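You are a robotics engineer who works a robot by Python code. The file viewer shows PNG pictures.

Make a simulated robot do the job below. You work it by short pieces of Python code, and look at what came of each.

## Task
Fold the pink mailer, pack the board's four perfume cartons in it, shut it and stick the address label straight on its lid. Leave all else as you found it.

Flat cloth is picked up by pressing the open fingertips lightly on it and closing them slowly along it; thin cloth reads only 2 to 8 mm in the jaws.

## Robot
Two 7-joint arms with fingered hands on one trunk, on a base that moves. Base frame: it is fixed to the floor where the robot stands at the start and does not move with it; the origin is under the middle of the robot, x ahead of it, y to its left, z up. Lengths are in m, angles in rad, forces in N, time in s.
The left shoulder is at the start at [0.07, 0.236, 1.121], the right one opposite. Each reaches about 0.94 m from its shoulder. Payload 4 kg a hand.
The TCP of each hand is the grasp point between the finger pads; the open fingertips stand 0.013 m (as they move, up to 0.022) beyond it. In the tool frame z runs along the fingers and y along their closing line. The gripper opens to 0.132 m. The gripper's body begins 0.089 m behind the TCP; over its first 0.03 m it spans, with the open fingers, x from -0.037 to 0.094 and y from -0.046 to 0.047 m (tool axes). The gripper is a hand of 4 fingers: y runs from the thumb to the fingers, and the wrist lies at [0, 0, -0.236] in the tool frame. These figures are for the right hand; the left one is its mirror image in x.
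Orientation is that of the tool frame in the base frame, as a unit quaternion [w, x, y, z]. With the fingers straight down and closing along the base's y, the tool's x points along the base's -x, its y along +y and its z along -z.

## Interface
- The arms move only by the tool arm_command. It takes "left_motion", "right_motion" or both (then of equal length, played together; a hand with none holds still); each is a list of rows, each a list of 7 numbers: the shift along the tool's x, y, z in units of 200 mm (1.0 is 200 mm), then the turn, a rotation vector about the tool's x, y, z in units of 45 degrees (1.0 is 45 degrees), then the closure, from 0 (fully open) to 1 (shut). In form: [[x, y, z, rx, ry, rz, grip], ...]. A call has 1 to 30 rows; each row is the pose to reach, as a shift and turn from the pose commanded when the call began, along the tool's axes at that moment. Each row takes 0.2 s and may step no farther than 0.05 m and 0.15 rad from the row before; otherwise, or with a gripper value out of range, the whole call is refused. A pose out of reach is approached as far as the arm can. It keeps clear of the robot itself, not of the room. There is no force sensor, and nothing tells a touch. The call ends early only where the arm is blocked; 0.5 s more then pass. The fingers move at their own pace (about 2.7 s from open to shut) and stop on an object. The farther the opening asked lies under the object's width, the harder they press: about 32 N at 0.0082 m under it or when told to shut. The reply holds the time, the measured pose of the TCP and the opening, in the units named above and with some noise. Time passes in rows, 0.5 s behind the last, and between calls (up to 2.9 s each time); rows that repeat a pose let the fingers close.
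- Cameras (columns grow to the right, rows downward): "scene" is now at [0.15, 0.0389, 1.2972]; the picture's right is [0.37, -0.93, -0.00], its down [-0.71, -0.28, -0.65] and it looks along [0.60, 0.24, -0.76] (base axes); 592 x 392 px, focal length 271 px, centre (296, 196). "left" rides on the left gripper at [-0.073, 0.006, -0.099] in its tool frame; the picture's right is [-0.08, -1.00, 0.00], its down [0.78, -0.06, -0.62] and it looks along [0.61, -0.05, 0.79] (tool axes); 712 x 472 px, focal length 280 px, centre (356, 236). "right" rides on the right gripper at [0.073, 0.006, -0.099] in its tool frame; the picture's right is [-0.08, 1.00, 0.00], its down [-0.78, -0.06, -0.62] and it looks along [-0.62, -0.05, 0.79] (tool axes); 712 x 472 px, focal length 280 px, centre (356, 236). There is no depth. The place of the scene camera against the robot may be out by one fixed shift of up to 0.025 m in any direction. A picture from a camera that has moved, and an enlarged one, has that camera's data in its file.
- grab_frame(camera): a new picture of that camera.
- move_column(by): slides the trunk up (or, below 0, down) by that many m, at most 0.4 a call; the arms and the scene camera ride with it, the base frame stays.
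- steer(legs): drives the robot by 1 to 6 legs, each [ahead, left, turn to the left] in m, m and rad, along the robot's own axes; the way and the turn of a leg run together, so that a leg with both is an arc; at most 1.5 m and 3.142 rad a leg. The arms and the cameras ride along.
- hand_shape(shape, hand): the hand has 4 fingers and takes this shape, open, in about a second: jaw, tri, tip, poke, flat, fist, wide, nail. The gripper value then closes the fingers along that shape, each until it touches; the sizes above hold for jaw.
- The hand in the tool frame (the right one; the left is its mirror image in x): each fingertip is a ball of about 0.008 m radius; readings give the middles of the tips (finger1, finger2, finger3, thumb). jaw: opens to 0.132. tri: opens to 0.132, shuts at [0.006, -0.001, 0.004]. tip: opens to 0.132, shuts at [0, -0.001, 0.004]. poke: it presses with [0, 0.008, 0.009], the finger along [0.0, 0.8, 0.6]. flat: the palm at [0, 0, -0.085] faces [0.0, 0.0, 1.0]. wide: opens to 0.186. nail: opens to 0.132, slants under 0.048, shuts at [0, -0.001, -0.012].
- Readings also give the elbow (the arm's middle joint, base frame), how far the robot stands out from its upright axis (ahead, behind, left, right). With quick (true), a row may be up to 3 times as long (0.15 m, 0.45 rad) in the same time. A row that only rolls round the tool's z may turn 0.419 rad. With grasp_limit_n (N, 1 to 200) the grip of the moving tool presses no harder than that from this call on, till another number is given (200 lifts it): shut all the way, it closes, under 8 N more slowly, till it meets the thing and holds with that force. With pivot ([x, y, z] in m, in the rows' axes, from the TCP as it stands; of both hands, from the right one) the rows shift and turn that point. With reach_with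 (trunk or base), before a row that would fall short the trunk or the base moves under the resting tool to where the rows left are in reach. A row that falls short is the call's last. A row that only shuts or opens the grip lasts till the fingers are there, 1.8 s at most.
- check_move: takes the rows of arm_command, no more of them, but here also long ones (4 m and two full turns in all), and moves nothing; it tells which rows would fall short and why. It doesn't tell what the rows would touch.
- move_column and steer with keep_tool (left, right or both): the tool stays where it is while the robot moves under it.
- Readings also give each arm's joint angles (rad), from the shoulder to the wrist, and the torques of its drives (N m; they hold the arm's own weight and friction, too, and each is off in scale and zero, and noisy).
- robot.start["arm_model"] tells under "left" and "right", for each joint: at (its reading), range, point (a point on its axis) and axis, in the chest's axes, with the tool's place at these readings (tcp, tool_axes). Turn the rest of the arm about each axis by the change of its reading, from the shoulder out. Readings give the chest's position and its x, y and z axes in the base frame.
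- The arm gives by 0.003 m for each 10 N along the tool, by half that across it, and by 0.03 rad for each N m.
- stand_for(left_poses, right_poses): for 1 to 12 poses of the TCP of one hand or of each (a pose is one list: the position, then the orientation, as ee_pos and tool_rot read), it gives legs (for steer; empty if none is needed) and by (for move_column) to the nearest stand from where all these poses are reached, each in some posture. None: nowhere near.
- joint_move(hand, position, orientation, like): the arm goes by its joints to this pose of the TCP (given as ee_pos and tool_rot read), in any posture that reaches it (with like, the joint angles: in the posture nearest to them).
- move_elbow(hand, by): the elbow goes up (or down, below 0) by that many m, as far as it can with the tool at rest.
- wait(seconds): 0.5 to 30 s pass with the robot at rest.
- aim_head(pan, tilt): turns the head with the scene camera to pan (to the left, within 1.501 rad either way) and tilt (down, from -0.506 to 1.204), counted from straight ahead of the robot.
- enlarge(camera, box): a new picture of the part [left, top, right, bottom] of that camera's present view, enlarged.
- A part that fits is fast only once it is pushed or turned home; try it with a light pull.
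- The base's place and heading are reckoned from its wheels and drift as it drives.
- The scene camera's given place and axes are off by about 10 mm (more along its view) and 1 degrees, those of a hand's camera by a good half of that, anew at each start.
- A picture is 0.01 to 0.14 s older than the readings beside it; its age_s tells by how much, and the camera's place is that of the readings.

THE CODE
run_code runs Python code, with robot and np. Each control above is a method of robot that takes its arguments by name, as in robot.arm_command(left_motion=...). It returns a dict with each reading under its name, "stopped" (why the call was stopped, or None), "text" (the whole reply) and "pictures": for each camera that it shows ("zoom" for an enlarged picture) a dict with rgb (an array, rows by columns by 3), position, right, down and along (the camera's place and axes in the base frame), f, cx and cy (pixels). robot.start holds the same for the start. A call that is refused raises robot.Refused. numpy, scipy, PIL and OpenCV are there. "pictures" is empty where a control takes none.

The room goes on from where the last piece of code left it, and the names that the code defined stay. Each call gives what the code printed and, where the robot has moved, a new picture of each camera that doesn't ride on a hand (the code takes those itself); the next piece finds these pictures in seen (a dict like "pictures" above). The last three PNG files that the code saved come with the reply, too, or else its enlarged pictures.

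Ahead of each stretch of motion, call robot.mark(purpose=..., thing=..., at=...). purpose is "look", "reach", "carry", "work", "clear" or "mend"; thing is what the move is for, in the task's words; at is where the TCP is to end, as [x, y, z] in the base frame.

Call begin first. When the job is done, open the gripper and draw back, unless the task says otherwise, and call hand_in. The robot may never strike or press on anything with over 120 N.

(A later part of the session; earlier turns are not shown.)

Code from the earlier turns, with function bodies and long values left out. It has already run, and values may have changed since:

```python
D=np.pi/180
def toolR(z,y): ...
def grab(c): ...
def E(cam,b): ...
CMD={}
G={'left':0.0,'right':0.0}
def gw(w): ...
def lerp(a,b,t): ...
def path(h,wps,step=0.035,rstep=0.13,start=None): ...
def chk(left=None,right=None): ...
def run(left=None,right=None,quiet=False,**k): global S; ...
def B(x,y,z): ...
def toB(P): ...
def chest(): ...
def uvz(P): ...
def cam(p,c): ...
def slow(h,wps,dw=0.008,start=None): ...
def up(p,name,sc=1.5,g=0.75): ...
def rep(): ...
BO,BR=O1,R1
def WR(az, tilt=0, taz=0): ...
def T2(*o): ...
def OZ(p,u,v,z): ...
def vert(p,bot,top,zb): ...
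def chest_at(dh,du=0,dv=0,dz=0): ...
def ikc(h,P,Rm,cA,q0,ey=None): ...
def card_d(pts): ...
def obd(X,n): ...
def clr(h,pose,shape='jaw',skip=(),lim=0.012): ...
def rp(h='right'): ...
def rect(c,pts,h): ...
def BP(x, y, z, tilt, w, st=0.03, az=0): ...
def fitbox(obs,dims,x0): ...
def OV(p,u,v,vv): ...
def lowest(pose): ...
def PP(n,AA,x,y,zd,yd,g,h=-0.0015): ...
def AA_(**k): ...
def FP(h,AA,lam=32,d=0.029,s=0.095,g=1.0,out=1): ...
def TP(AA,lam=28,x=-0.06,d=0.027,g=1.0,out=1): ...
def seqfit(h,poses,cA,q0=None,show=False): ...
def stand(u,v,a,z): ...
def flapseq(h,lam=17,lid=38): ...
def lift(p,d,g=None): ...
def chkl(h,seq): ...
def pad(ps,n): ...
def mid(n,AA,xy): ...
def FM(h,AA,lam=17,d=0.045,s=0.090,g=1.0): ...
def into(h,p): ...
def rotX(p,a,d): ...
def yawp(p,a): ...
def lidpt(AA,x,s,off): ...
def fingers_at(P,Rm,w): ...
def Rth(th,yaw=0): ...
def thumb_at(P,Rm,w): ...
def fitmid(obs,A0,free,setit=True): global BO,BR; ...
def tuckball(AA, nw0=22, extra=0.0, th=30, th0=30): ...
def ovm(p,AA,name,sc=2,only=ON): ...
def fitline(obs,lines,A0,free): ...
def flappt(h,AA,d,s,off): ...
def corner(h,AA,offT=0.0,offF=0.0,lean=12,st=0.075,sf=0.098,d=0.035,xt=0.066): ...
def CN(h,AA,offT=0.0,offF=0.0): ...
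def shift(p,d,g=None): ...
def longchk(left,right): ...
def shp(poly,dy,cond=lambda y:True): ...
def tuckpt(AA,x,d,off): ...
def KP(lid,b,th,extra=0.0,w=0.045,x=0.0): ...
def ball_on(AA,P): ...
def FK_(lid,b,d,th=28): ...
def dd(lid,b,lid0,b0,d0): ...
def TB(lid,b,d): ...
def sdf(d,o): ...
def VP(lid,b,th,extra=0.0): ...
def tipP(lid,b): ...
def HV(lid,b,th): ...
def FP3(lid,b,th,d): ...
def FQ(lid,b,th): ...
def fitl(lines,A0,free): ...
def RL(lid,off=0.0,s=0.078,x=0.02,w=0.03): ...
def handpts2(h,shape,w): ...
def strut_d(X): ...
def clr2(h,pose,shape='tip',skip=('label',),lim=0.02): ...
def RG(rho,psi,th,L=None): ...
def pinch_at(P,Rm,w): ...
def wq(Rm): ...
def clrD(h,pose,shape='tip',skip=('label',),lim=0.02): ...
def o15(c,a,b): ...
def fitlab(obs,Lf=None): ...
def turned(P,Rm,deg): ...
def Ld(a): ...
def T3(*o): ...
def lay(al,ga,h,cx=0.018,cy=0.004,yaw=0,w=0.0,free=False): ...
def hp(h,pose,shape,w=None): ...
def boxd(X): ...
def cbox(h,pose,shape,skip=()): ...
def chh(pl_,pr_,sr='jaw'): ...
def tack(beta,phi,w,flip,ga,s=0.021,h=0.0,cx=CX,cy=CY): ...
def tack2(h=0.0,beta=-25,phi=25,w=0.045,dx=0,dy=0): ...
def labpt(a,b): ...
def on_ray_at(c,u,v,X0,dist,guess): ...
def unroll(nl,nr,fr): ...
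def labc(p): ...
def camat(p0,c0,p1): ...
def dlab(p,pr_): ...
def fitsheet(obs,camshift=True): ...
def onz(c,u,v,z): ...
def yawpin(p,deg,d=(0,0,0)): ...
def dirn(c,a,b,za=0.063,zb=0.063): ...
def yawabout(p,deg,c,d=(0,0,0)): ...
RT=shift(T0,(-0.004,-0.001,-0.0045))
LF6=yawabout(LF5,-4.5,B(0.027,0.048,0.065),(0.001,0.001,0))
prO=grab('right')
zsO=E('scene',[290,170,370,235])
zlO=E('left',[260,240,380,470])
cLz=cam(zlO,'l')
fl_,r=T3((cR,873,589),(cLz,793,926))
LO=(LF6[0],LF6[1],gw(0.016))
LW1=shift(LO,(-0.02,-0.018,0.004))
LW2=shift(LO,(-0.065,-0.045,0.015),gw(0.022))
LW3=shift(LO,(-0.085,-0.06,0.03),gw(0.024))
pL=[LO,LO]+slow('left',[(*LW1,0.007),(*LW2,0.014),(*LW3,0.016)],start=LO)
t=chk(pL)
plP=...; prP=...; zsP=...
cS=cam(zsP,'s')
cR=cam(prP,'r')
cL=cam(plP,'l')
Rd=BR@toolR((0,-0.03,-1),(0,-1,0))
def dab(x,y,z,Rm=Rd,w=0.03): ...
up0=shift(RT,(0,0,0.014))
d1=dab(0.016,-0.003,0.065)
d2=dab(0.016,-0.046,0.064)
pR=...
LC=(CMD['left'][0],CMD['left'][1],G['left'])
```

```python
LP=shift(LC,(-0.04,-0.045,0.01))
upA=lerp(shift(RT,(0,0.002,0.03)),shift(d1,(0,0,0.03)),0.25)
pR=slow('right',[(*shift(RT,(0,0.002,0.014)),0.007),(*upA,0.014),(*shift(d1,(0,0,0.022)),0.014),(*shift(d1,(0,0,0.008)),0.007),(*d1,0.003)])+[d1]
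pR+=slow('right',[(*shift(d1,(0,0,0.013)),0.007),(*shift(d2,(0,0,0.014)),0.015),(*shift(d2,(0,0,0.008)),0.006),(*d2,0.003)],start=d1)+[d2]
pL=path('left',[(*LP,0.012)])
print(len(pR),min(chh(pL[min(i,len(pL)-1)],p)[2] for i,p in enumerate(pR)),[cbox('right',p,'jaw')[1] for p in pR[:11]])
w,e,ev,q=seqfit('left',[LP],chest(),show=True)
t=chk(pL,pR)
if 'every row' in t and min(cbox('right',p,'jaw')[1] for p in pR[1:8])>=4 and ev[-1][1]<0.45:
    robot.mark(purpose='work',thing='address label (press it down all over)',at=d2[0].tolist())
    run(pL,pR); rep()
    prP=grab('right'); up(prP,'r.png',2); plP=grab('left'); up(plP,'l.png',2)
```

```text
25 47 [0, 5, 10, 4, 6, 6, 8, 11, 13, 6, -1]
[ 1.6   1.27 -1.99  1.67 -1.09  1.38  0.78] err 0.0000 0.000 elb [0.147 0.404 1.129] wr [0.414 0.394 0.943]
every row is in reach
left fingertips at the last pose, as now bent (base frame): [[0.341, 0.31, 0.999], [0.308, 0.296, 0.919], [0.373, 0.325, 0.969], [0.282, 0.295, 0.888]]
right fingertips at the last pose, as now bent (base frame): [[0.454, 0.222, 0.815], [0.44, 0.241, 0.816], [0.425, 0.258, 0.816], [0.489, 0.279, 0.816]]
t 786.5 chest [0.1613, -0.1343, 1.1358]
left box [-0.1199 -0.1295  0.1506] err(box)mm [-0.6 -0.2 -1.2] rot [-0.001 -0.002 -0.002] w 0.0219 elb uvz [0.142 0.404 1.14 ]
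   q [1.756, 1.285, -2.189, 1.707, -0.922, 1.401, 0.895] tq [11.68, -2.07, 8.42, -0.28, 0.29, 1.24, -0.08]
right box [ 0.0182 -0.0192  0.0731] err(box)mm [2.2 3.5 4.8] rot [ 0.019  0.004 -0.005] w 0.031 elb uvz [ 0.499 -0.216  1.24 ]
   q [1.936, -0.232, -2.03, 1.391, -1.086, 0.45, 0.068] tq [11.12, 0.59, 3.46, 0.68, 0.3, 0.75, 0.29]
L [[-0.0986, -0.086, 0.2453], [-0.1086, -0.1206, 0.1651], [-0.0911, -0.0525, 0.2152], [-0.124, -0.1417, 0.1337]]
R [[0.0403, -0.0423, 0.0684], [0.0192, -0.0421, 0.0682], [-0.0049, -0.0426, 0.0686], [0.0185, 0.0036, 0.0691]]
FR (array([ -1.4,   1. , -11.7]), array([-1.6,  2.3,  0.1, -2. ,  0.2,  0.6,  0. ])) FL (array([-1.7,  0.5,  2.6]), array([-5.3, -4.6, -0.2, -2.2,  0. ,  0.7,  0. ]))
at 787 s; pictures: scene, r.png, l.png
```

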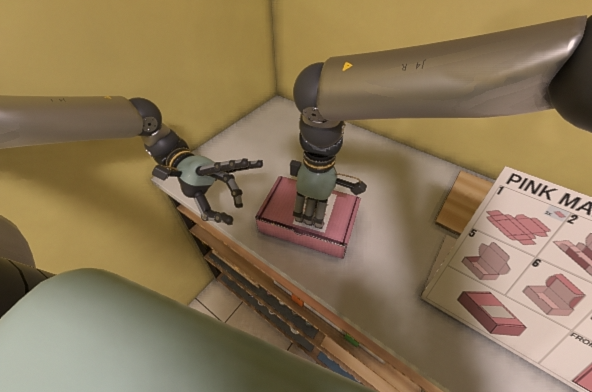

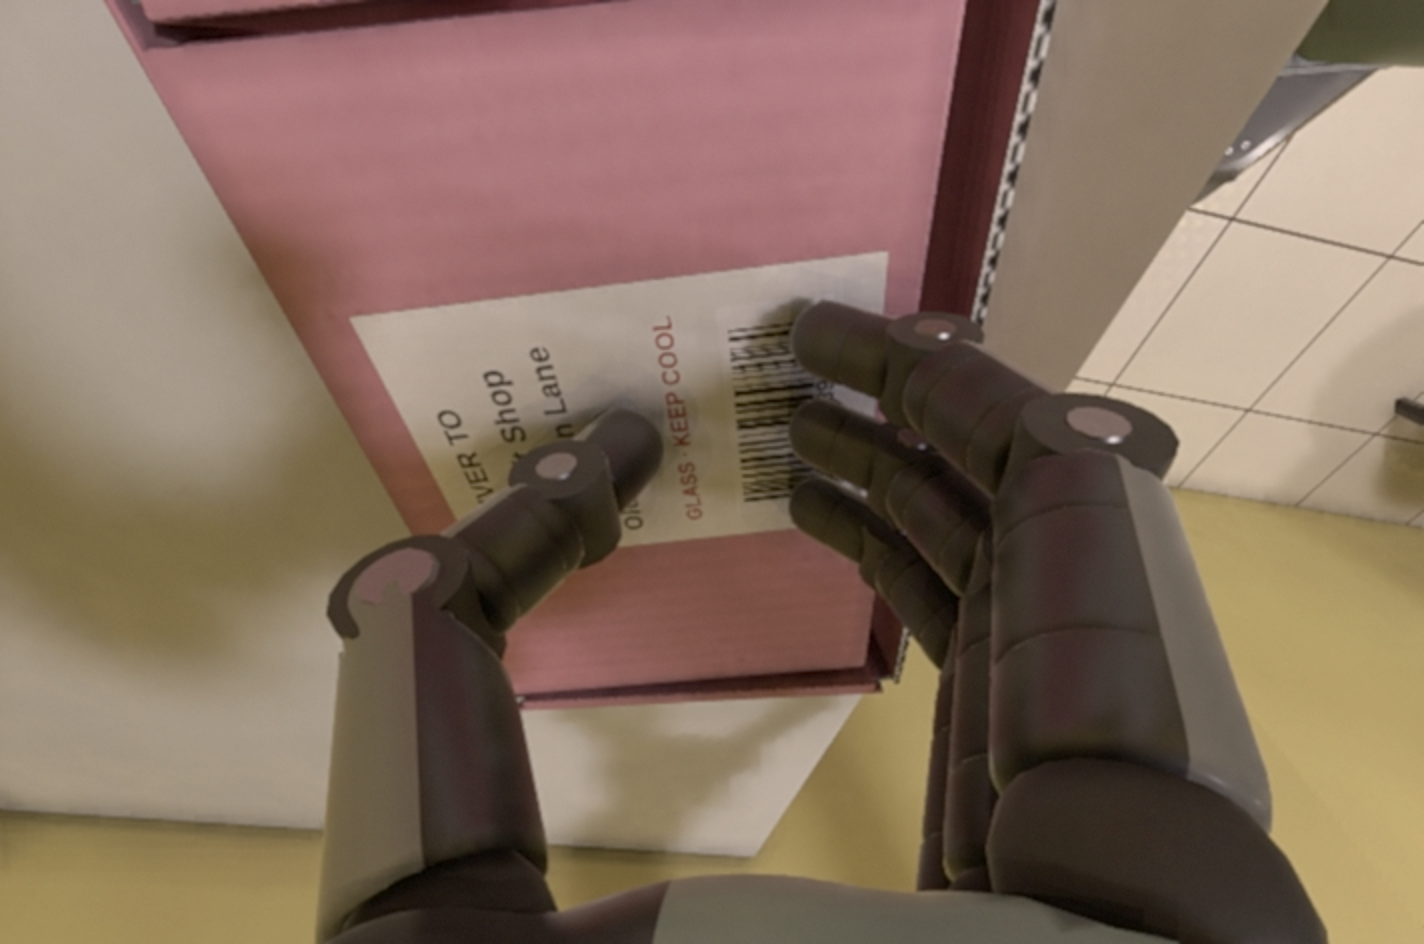

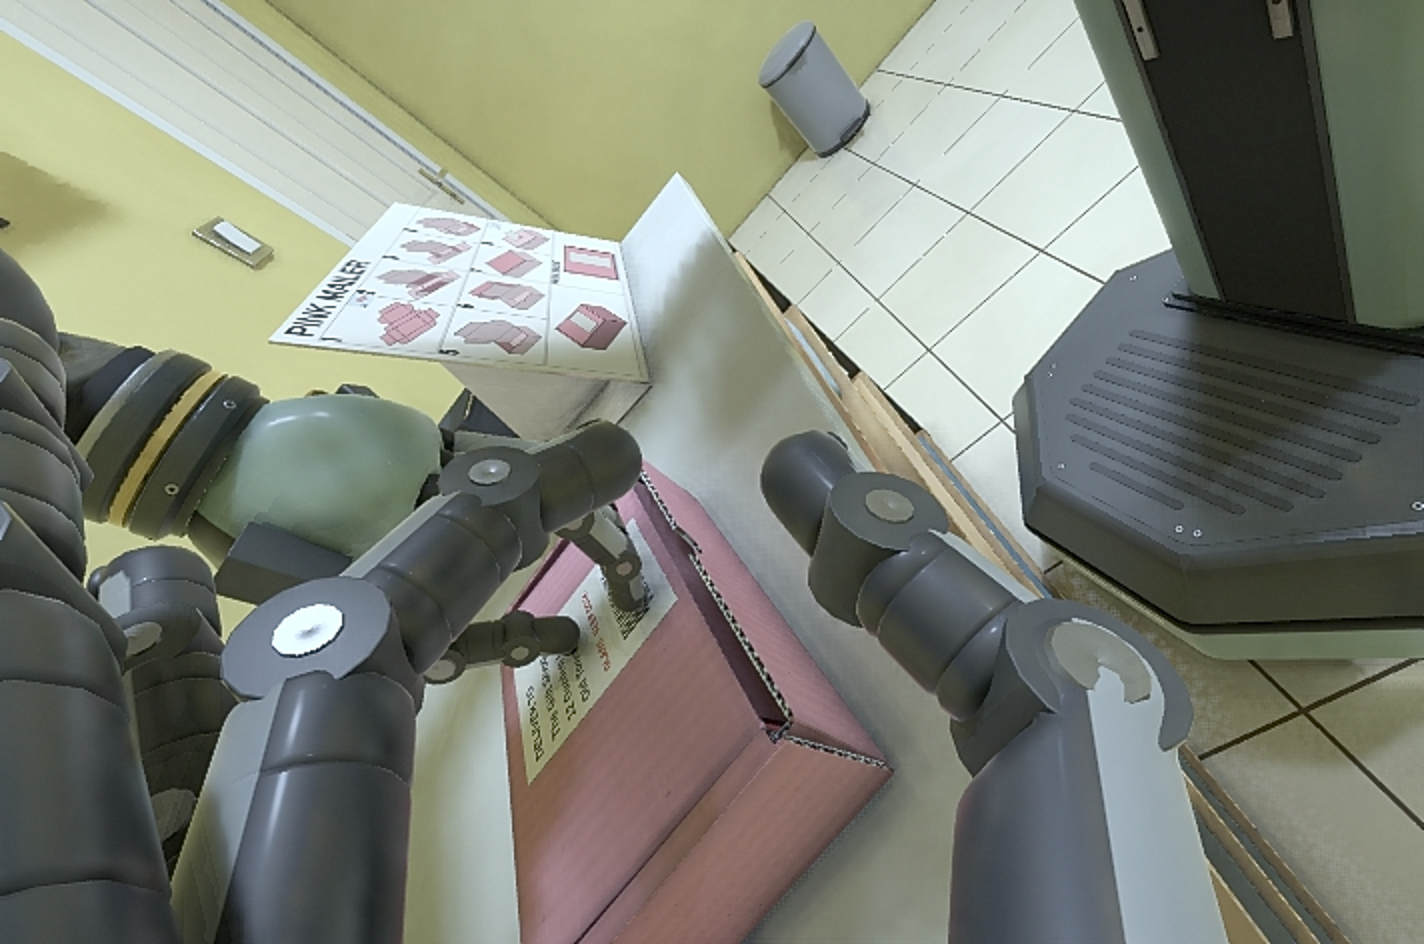

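```python
Rs=BR@toolR((0,np.sin(14*D),-np.cos(14*D)),(0,-1,0))
def sp(x,y,dz): return fingers_at(B(x,y,0.0705+(y-0.045)*0.016+dz),Rs,0.03)
s0=sp(0.004,0.050,-0.003); s1=sp(0.004,0.02,-0.003)
pR=slow('right',[(*shift(d2,(0,0,0.015)),0.008),(*shift(s0,(0,0,0.016)),0.022),(*shift(s0,(0,0,0.006)),0.006),(*s0,0.003)])+slow('right',[(*s1,0.006)],start=s0)
seqfit('right',[s0,s1,sp(0.004,-0.05,-0.003),sp(0.024,0.05,-0.003)],chest(),show=True)
t=chk(None,pR)
cR=cam(prP,'r'); ref=dict(fr=toB(onz(cR,350,318,0.0625)),nr=toB(onz(cR,887,252,0.061)),hinge=toB(onz(cR,148,48,0.0615))); print(ref)
if 'every row' in t:
    run(right=pR); rep()
    prQ=grab('right'); up(prQ,'r.png',2); plQ=grab('left'); up(plQ,'l.png',2)
```

```text
[ 1.83 -0.29 -1.98  1.14 -1.19  0.18 -0.12] err 0.0000 0.000 elb [ 0.496 -0.195  1.206] wr [0.559 0.082 1.061]
[ 1.86 -0.27 -1.98  1.28 -1.18  0.16 -0.01] err 0.0000 0.000 elb [ 0.498 -0.202  1.218] wr [0.53  0.074 1.06 ]
[ 1.93 -0.25 -1.95  1.55 -1.16  0.12  0.22] err 0.0000 0.000 elb [ 0.494 -0.208  1.241] wr [0.463 0.055 1.059]
[ 1.84 -0.23 -1.99  1.22 -1.17  0.17 -0.1 ] err 0.0000 0.000 elb [ 0.506 -0.213  1.214] wr [0.564 0.063 1.061]
every row is in reach
right fingertips at the last pose, as now bent (base frame): [[0.504, 0.277, 0.819], [0.49, 0.295, 0.819], [0.476, 0.313, 0.819], [0.525, 0.323, 0.832]]
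{'fr': array([0.0491, 0.0591, 0.0625]), 'nr': array([ 0.0535, -0.0541,  0.061 ]), 'hinge': array([0.096 , 0.0708, 0.0615])}
t 790.4 chest [0.1633, -0.1328, 1.1364]
left box [-0.1201 -0.1292  0.1506] err(box)mm [-0.9  0.1 -1.2] rot [-0.001 -0.004  0.002] w 0.0219 elb uvz [0.141 0.403 1.141]
   q [1.752, 1.285, -2.189, 1.707, -0.918, 1.4, 0.895] tq [11.76, -2.53, 8.52, -0.16, 0.29, 1.17, -0.04]
right box [0.0051 0.0446 0.0817] err(box)mm [1.1 3.3 4.1] rot [ 0.001 -0.001 -0.004] w 0.0292 elb uvz [ 0.491 -0.202  1.24 ]
   q [1.932, -0.281, -2.049, 1.328, -1.094, 0.223, 0.054] tq [12.87, 1.12, 4.94, 0.54, -0.35, 1.25, 0.18]
L [[-0.0991, -0.0855, 0.2453], [-0.1089, -0.1202, 0.1652], [-0.0918, -0.0521, 0.2152], [-0.1242, -0.1414, 0.1337]]
R [[0.0283, 0.0253, 0.0716], [0.0048, 0.0241, 0.0718], [-0.0183, 0.0245, 0.0718], [0.0037, 0.0696, 0.0843]]
FR (array([ 0. ,  0.1, -7.3]), array([-1.1,  2.1,  0.8, -2.1, -0. ,  0.6, -0.2])) FL (array([-0.5,  0.9,  2.4]), array([-5.2, -4.8, -0.2, -2.2, -0.1,  0.7,  0.1]))
at 790 s; pictures: scene, r.png, l.png
```

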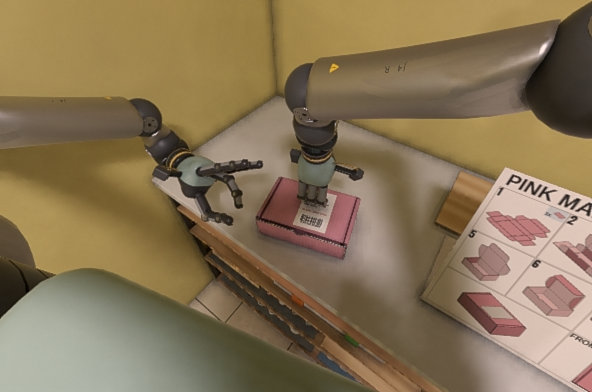

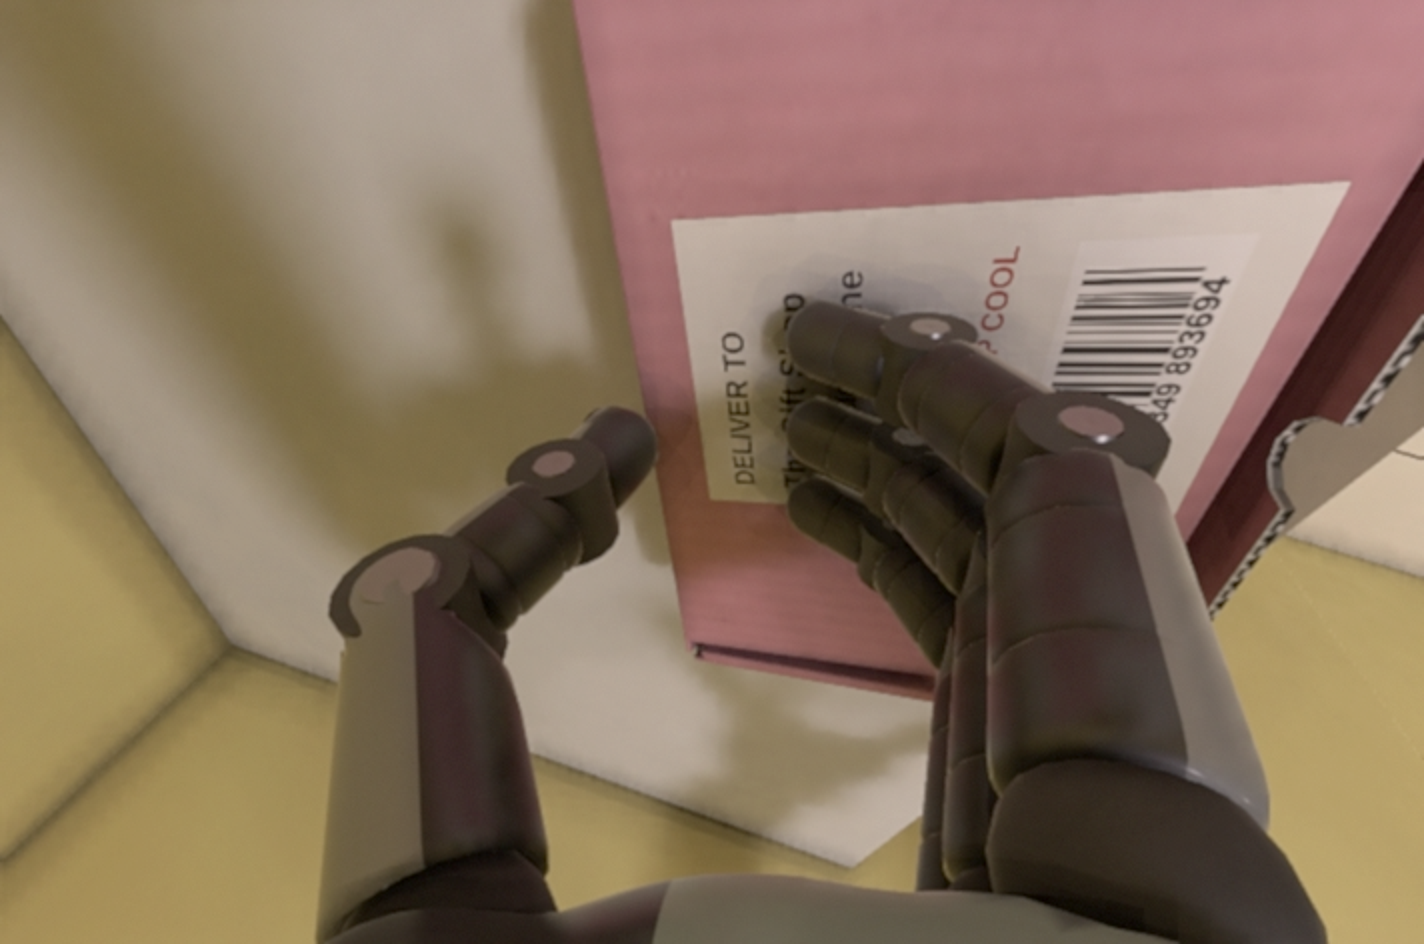

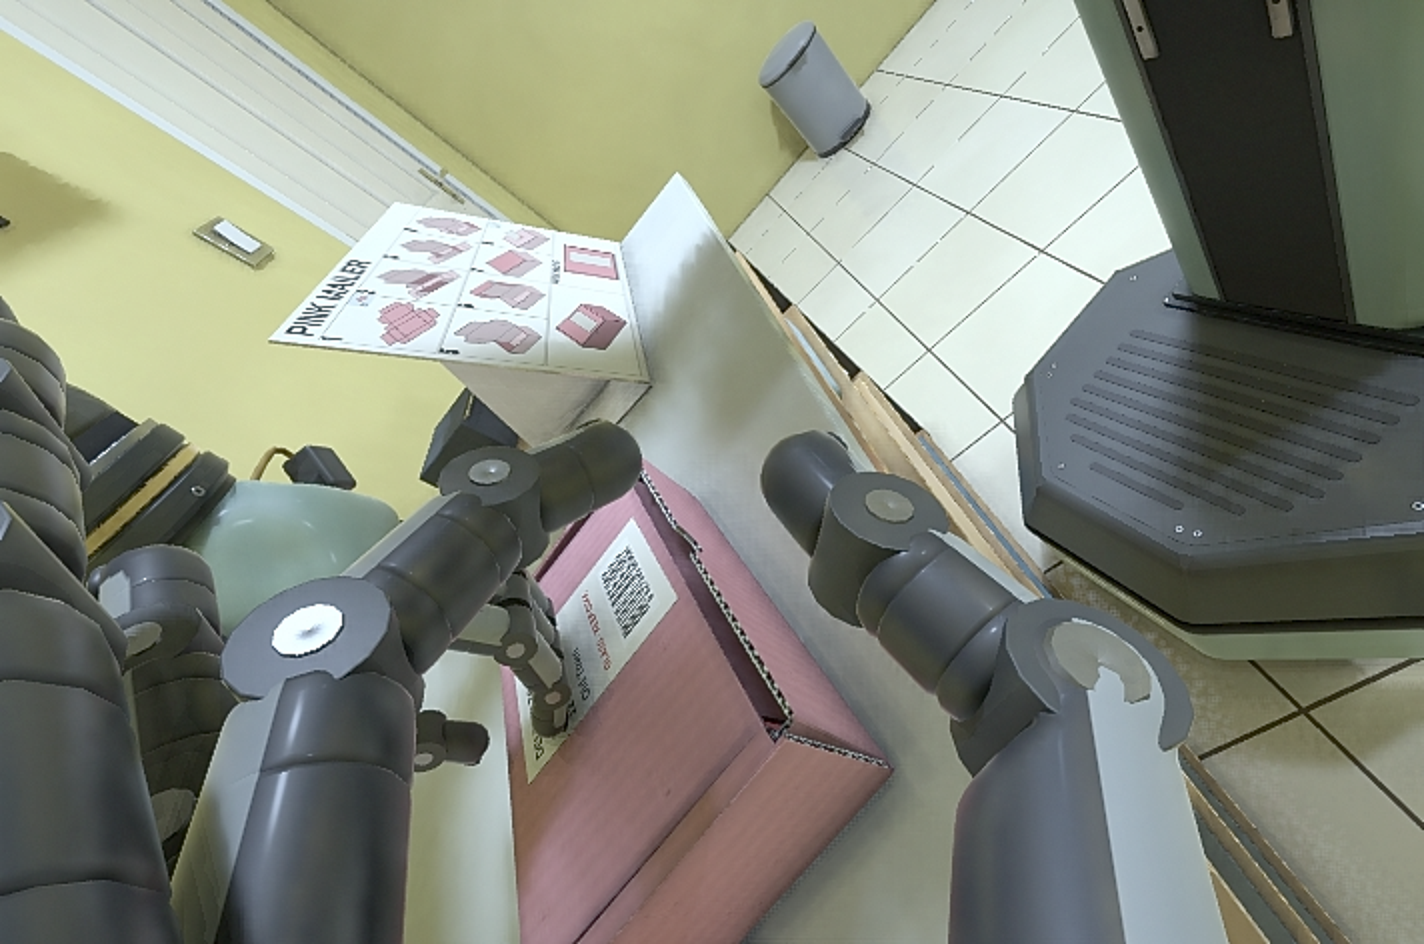

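```python
s2=sp(0.004,-0.054,-0.0025); t0=sp(0.0245,0.050,-0.0025); t1=sp(0.0255,-0.053,-0.0025)
pR=slow('right',[(*s2,0.007)])+[s2]
pR+=slow('right',[(*shift(s2,(0,0.002,0.014)),0.007),(*shift(t0,(0,0,0.015)),0.024),(*shift(t0,(0,0,0.006)),0.006),(*t0,0.003)],start=s2)
n1=len(pR); pR+=[t0]+slow('right',[(*t1,0.007)],start=t0)+[t1]
print(n1,len(pR)); t=chk(None,pR)
robot.mark(purpose='work',thing='address label (smooth it down)',at=t1[0].tolist())
if 'every row' in t:
    if run(right=pR[:n1],quiet=True): run(right=pR[n1:])
    rep()
    prQ=grab('right'); up(prQ,'r.png',2); plQ=grab('left'); up(plQ,'l.png',2)
```

```text
24 41
every row is in reach
right fingertips at the last pose, as now bent (base frame): [[0.461, 0.216, 0.819], [0.447, 0.234, 0.819], [0.432, 0.252, 0.819], [0.482, 0.262, 0.831]]
t 799.5 chest [0.1627, -0.1334, 1.1374]
left box [-0.1201 -0.129   0.1505] err(box)mm [-0.8  0.4 -1.3] rot [-0.001 -0.004  0.002] w 0.0219 elb uvz [0.142 0.402 1.142]
   q [1.751, 1.283, -2.19, 1.705, -0.916, 1.4, 0.894] tq [12.06, -1.75, 8.71, 0.34, 0.27, 1.15, -0.02]
right box [ 0.0267 -0.0283  0.0784] err(box)mm [1.2 3.4 1.5] rot [-0.001 -0.001 -0.007] w 0.0294 elb uvz [ 0.504 -0.229  1.25 ]
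   q [1.943, -0.19, -1.951, 1.648, -1.155, 0.091, 0.251] tq [14.29, 1.35, 5.85, -0.13, -0.17, 0.79, 0.25]
L [[-0.0991, -0.0853, 0.2452], [-0.1089, -0.12, 0.1651], [-0.0917, -0.0518, 0.2151], [-0.1241, -0.1412, 0.1336]]
R [[0.0495, -0.05, 0.0677], [0.0264, -0.0489, 0.0685], [0.0043, -0.0486, 0.0682], [0.0254, -0.0033, 0.081]]
FR (array([-0.4,  0.2, -4.5]), array([-1.5,  2. ,  1.2, -1.9, -0.1,  0.5, -0.1])) FL (array([-0.3,  0.5,  2.5]), array([-4.9, -4. ,  0. , -1.9, -0. ,  0.6,  0.1]))
at 800 s; pictures: scene, r.png, l.png
```

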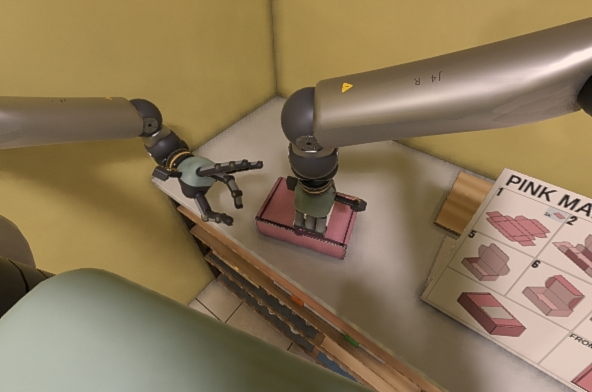

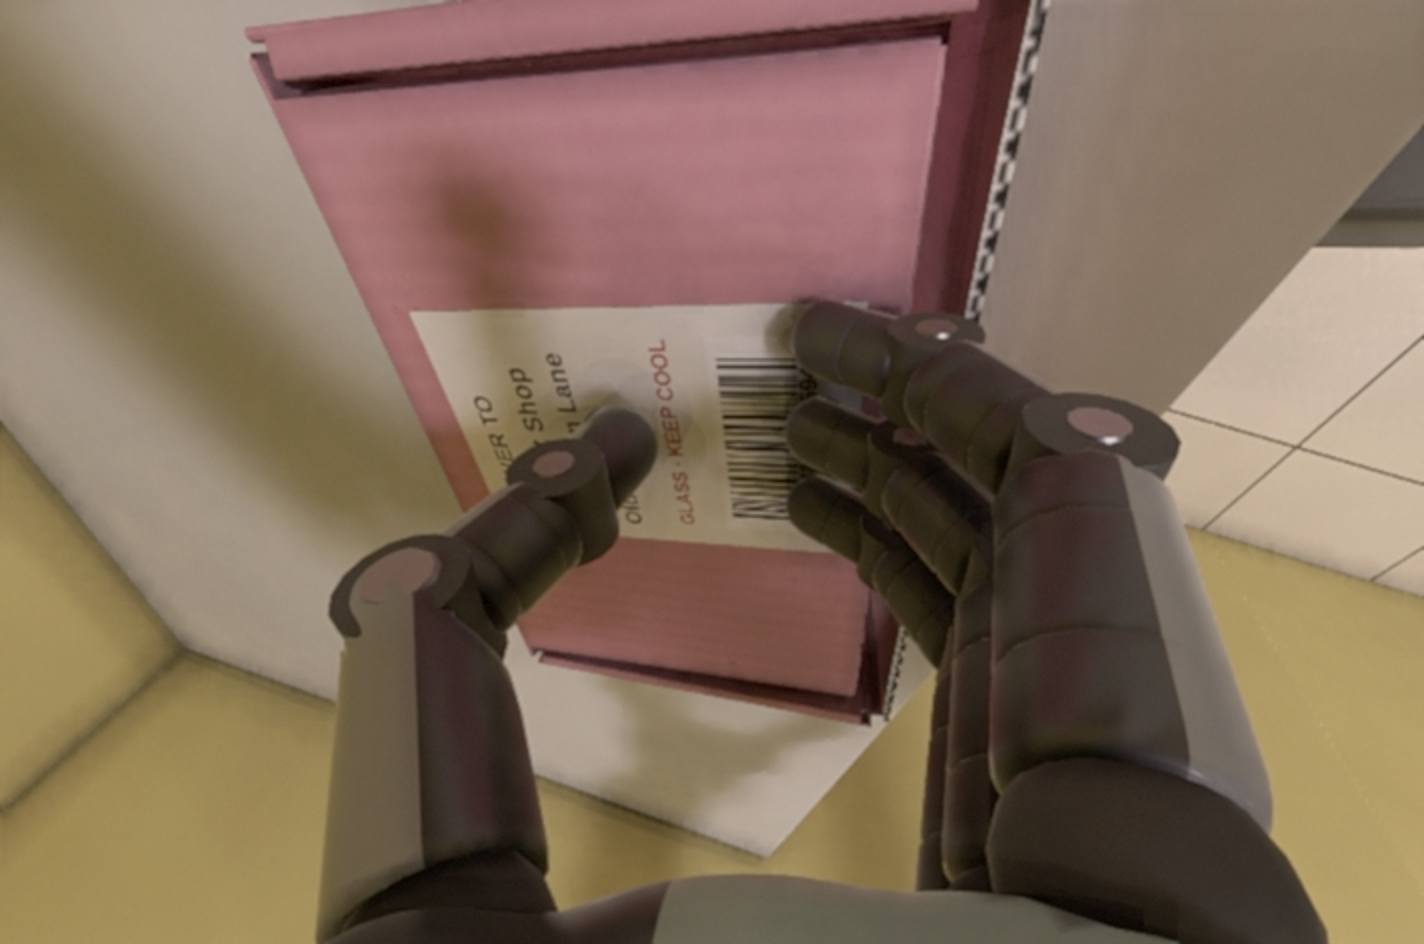

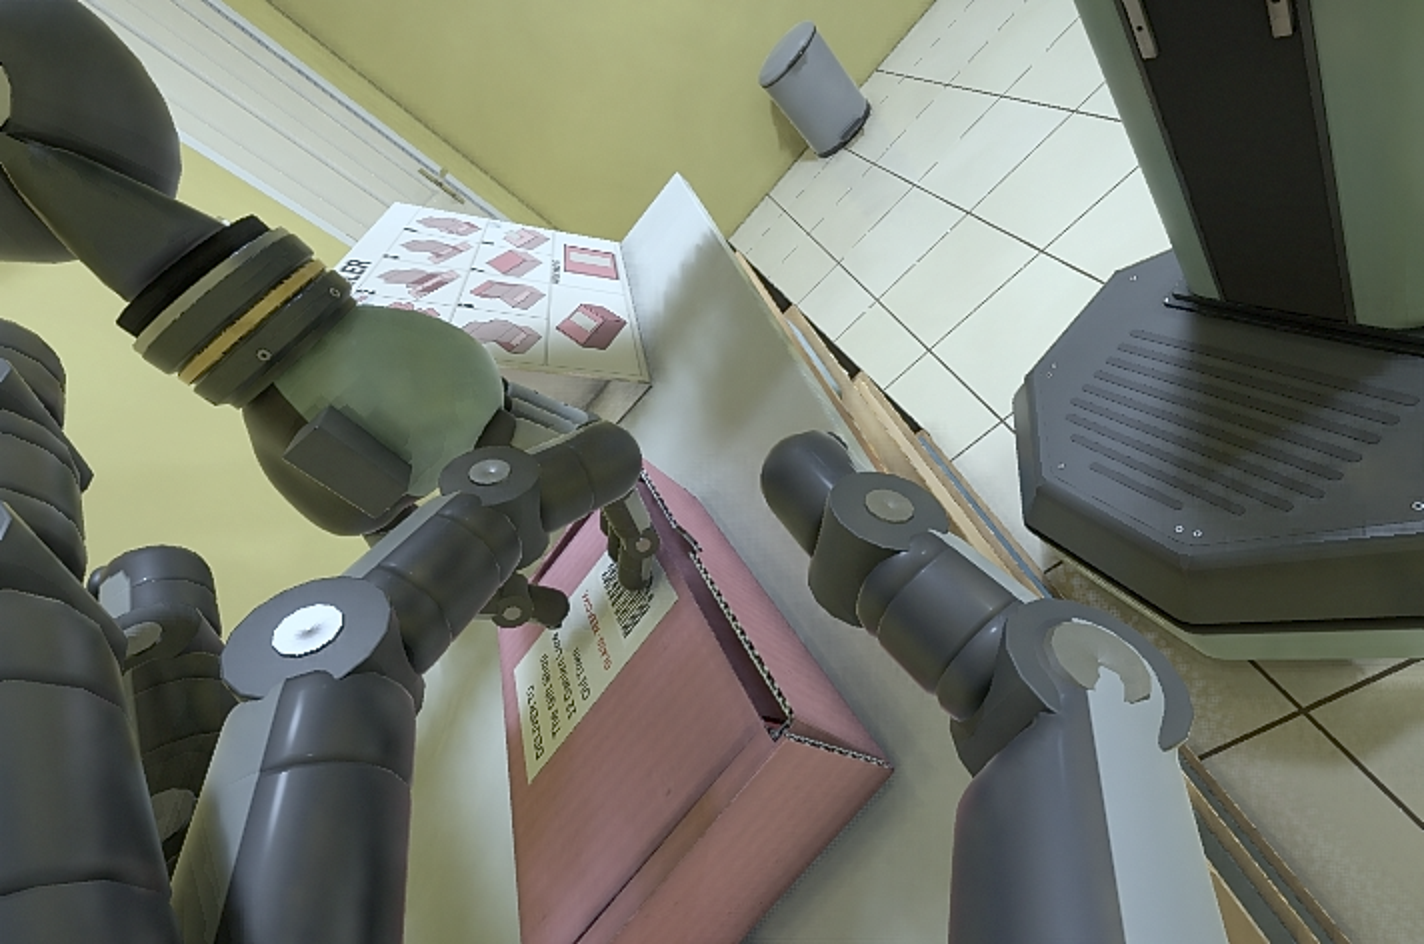

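```python
RB=(B(0.13,-0.12,0.21),BR@toolR((0,np.sin(18*D),-np.cos(18*D)),(0,-1,0)),0.0)
LB=shift(LP,(-0.005,-0.02,0.06),0.0)
pR=slow('right',[(*shift(t1,(0,0,0.02)),0.01),(B(0.05,-0.055,0.15),RB[1],gw(0.07),0.016),(*RB,0.02)],dw=0.0095)
pL=slow('left',[(*LB,0.01)],dw=0.0095)
print(len(pR),len(pL),uvz(RB[0]),uvz(LB[0]),min(chh(pL[min(i,len(pL)-1)],p)[2] for i,p in enumerate(pR)),clr('right',RB,'jaw',('label',),0.08),[cbox('right',p,'jaw')[1] for p in pR[:6]],cbox('left',LB,'tip'))
w,e,ev,q=seqfit('left',[LB],chest(),show=True); seqfit('right',[RB],chest(),show=True)
t=chk(pL,pR)
if 'every row' in t and ev[-1][1]<0.45:
    robot.mark(purpose='clear',thing='pink mailer',at=RB[0].tolist())
    run(pL,pR)
    prZ=grab('right'); up(prZ,'r.png',2); plZ=grab('left'); up(plZ,'l.png',2); zsZ=E('scene',[245,168,375,265]); up(zsZ,'a.png',2)
```

```text
14 12 [ 0.463 -0.075  0.963] [0.367 0.162 0.965] 45 [] [6, 16, 25, 34, 44, 53] ('th2', 141)
[ 1.76  1.4  -1.98  1.8  -1.18  1.39  0.86] err 0.0000 0.000 elb [0.105 0.407 1.142] wr [0.393 0.394 1.003]
[ 2.4   0.1  -1.83  2.25 -1.08  0.27  0.56] err 0.0000 0.000 elb [ 0.457 -0.342  1.39 ] wr [ 0.393 -0.095  1.188]
every row is in reach
left fingertips at the last pose, as now bent (base frame): [[0.322, 0.302, 1.059], [0.289, 0.288, 0.979], [0.354, 0.316, 1.029], [0.263, 0.286, 0.948]]
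right fingertips at the last pose, as now bent (base frame): [[0.456, 0.079, 0.95], [0.442, 0.098, 0.95], [0.428, 0.116, 0.95], [0.477, 0.125, 0.966]]
t 803.5 chest [0.1637, -0.1342, 1.1368]
left box [-0.1254 -0.1499  0.2101] err(box)mm [-1.2 -0.5 -1.7] rot [-0.001 -0.004  0.002] w 0.1308 elb uvz [0.103 0.403 1.15 ]
   q [1.908, 1.403, -2.145, 1.826, -1.108, 1.401, 0.904] tq [10.35, -3.36, 9.25, 0.26, 0.3, 1.13, -0.02]
right box [ 0.1312 -0.1216  0.2089] err(box)mm [ 1.2 -1.6 -1.1] rot [ 0.    -0.004 -0.001] w 0.131 elb uvz [ 0.485 -0.344  1.363]
   q [2.288, 0.127, -1.726, 2.253, -1.236, 0.241, 0.55] tq [12.92, 2.74, 5.98, -2.66, -0.56, -0.17, 0.28]
at 804 s; pictures: scene, r.png, l.png, a.png
```

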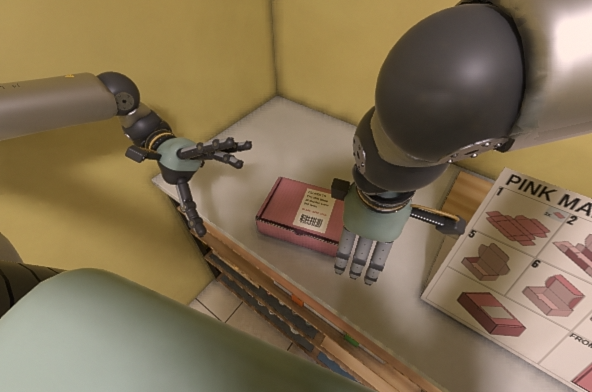

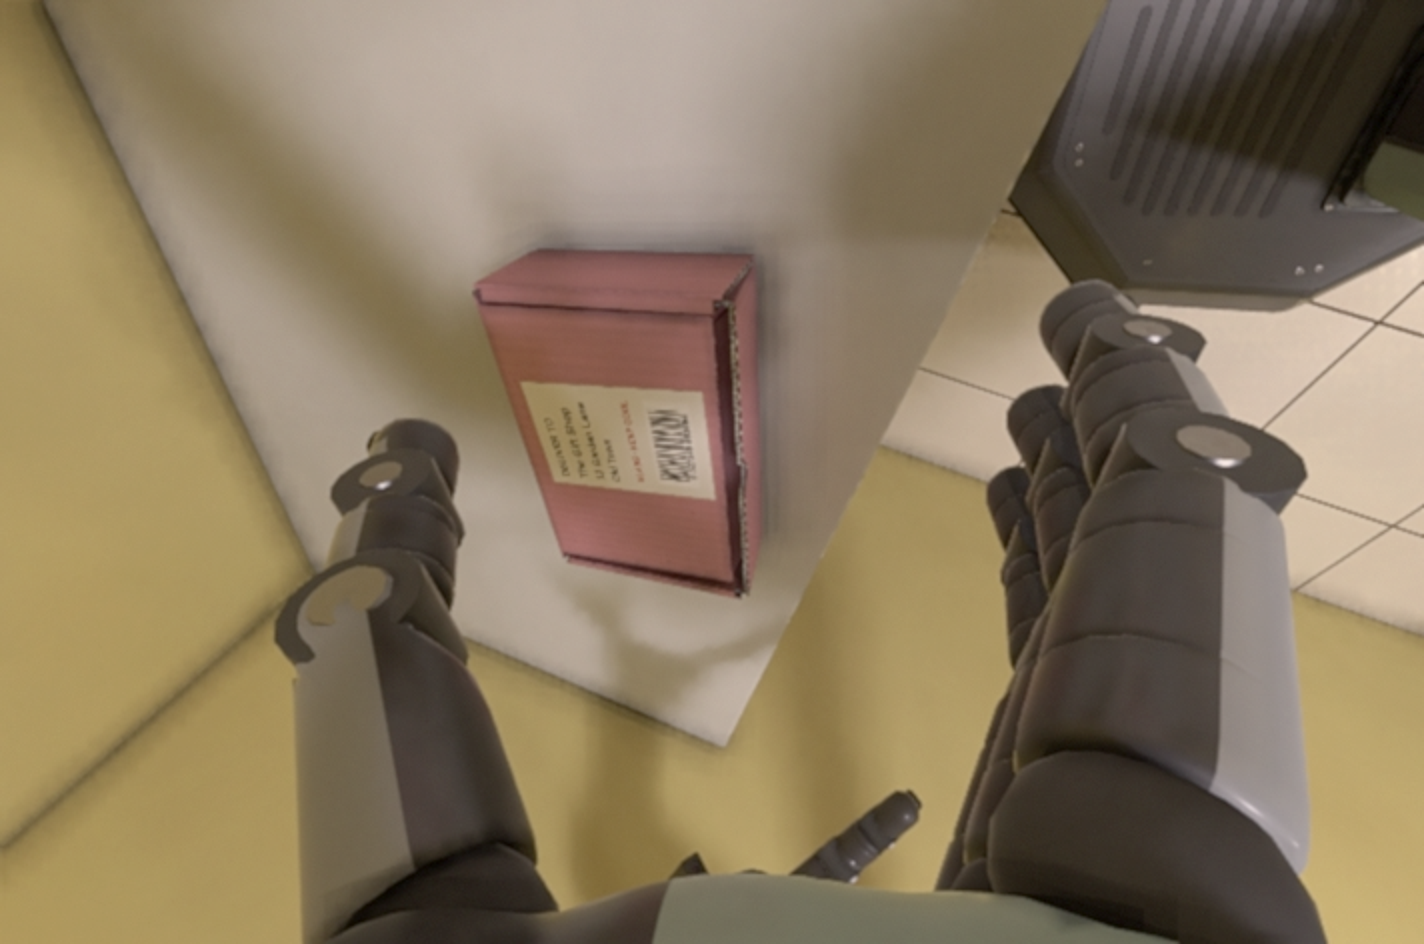

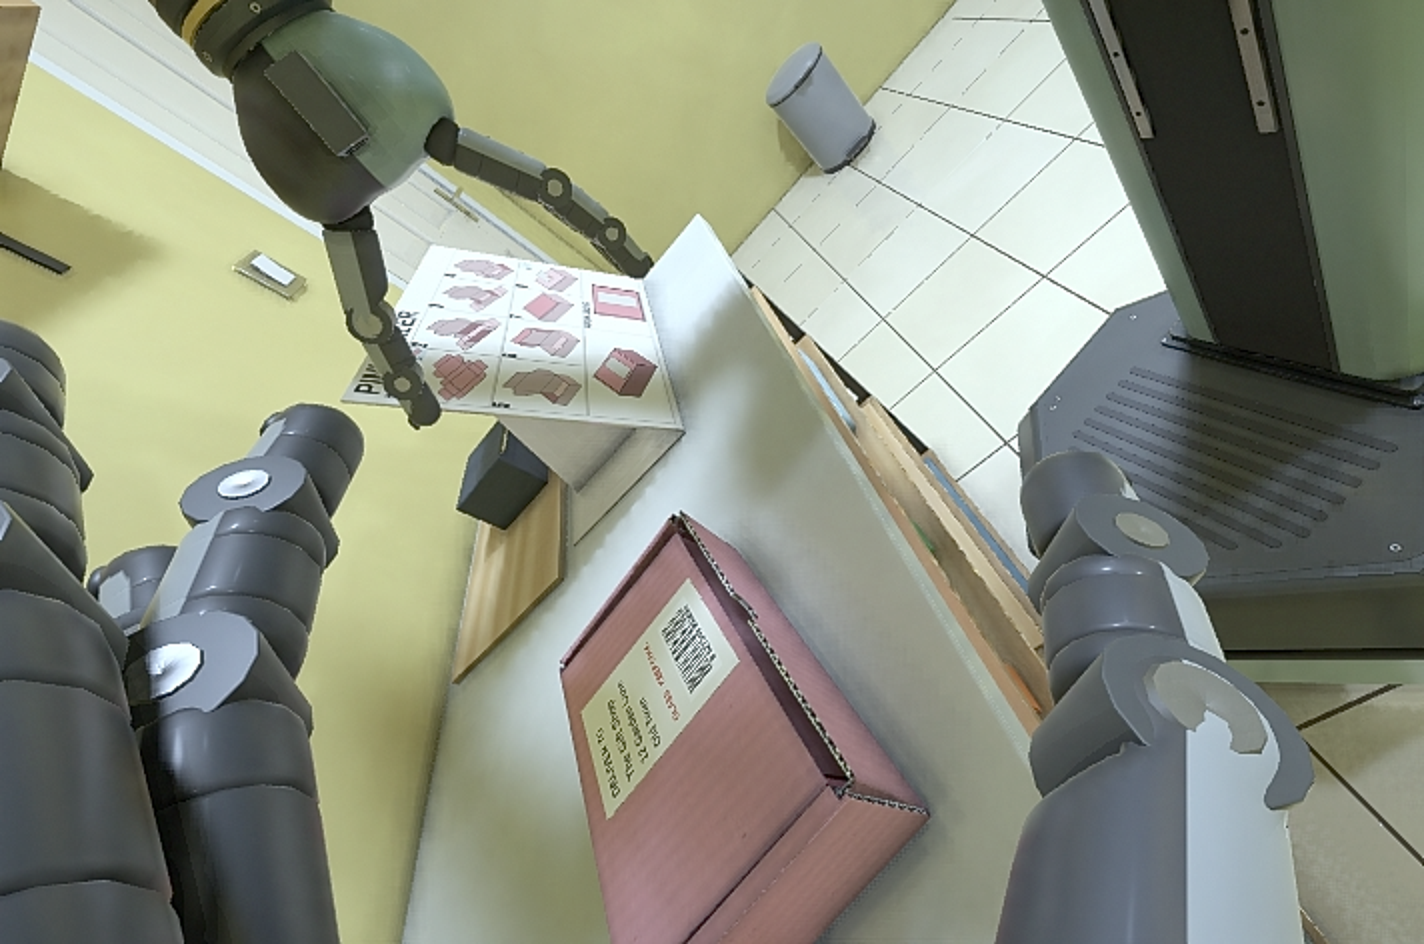

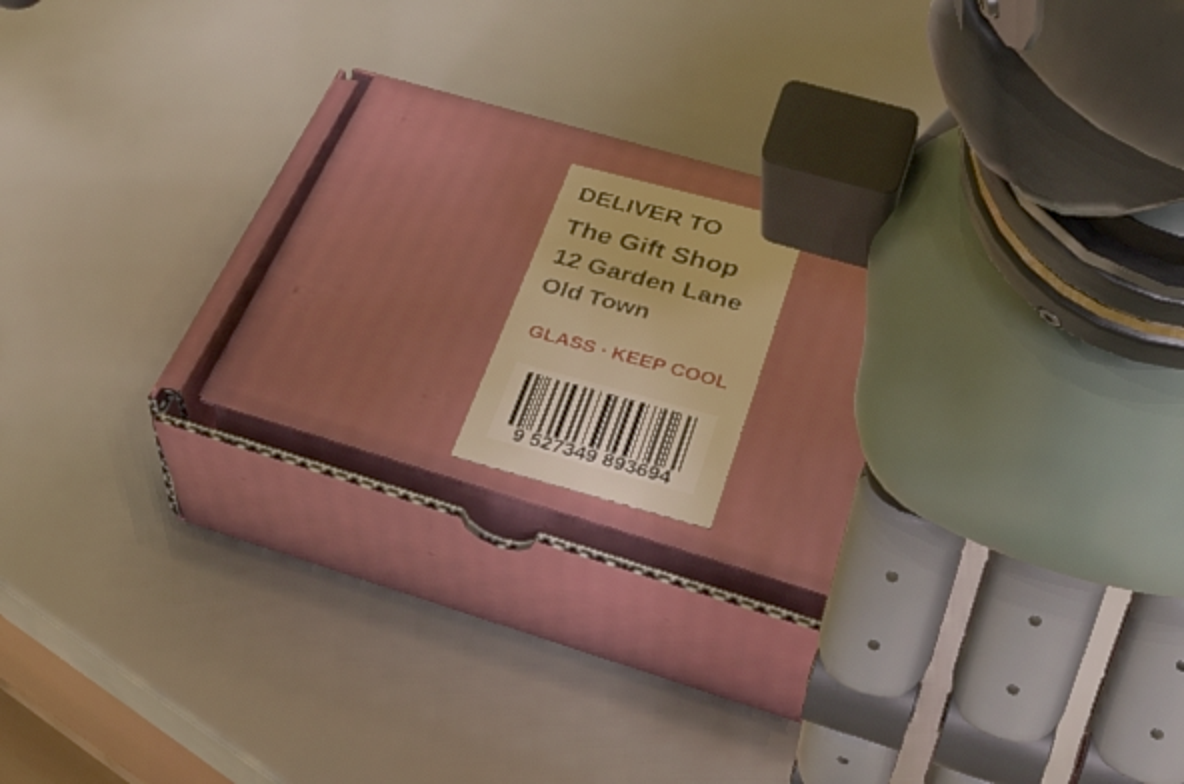

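```python
zrZ=E('right',[225,115,395,310]); up(zrZ,'a.png',2); zlZ=E('left',[270,245,475,470]); up(zlZ,'b.png',2)
cR=cam(prZ,'r'); cL=cam(plZ,'l'); cS=cam(zsZ,'s')
for nm,a,b in (('fr',(521,381),(581,711)),('fl',(555,481),(609,819)),('nr',(702,391),(688,578)),('nl',(715,500),(740,658)),('lid front-left',(733,588),(831,789))):
    X,r=T3((cR,*a),(cL,*b)); print(nm,toB(X).round(4),r)
print('scene: label left',dirn(cS,(572,165),(452,454),0.0625,0.061),'near',dirn(cS,(452,454),(711,529),0.061,0.061))
print('scene: lid left',dirn(cS,(374,76),(202,402),0.0615,0.06),'front',dirn(cS,(202,402),(825,591),0.06,0.06))
print('disp',OZ(cL,505,529,0.762),OZ(cL,550,473,0.762),'board',OZ(cL,560,578,0.762),OZ(cL,453,682,0.762),'card foot',OZ(cL,574,544,0.754))
```

```text
fr [0.0509 0.057  0.0626] [0.0011, 0.0011]
fl [-0.0253  0.0545  0.0628] [0.0014, 0.0014]
nr [ 0.054  -0.0563  0.058 ] [0.0009, 0.0009]
nl [-0.0218 -0.0598  0.0598] [0.0017, 0.0017]
lid front-left [-0.1018 -0.067   0.0607] [0.0009, 0.0009]
scene: label left (array([-0.0153,  0.0588,  0.0625]), array([-0.0118, -0.0545,  0.061 ]), np.float64(-88.3)) near (array([-0.0118, -0.0545,  0.061 ]), array([ 0.0638, -0.0533,  0.061 ]), np.float64(0.9))
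scene: lid left (array([-0.0888,  0.0744,  0.0615]), array([-0.0864, -0.0618,  0.06  ]), np.float64(-89.0)) front (array([-0.0864, -0.0618,  0.06  ]), array([ 0.098 , -0.0609,  0.06  ]), np.float64(0.3))
disp [ 0.853  -0.3539  0.762 ] [ 0.7439 -0.3671  0.762 ] board [ 0.7176 -0.165   0.762 ] [ 0.9397 -0.1677  0.762 ] card foot [ 0.7033 -0.2067  0.754 ]
at 804 s; pictures: a.png, b.png
```

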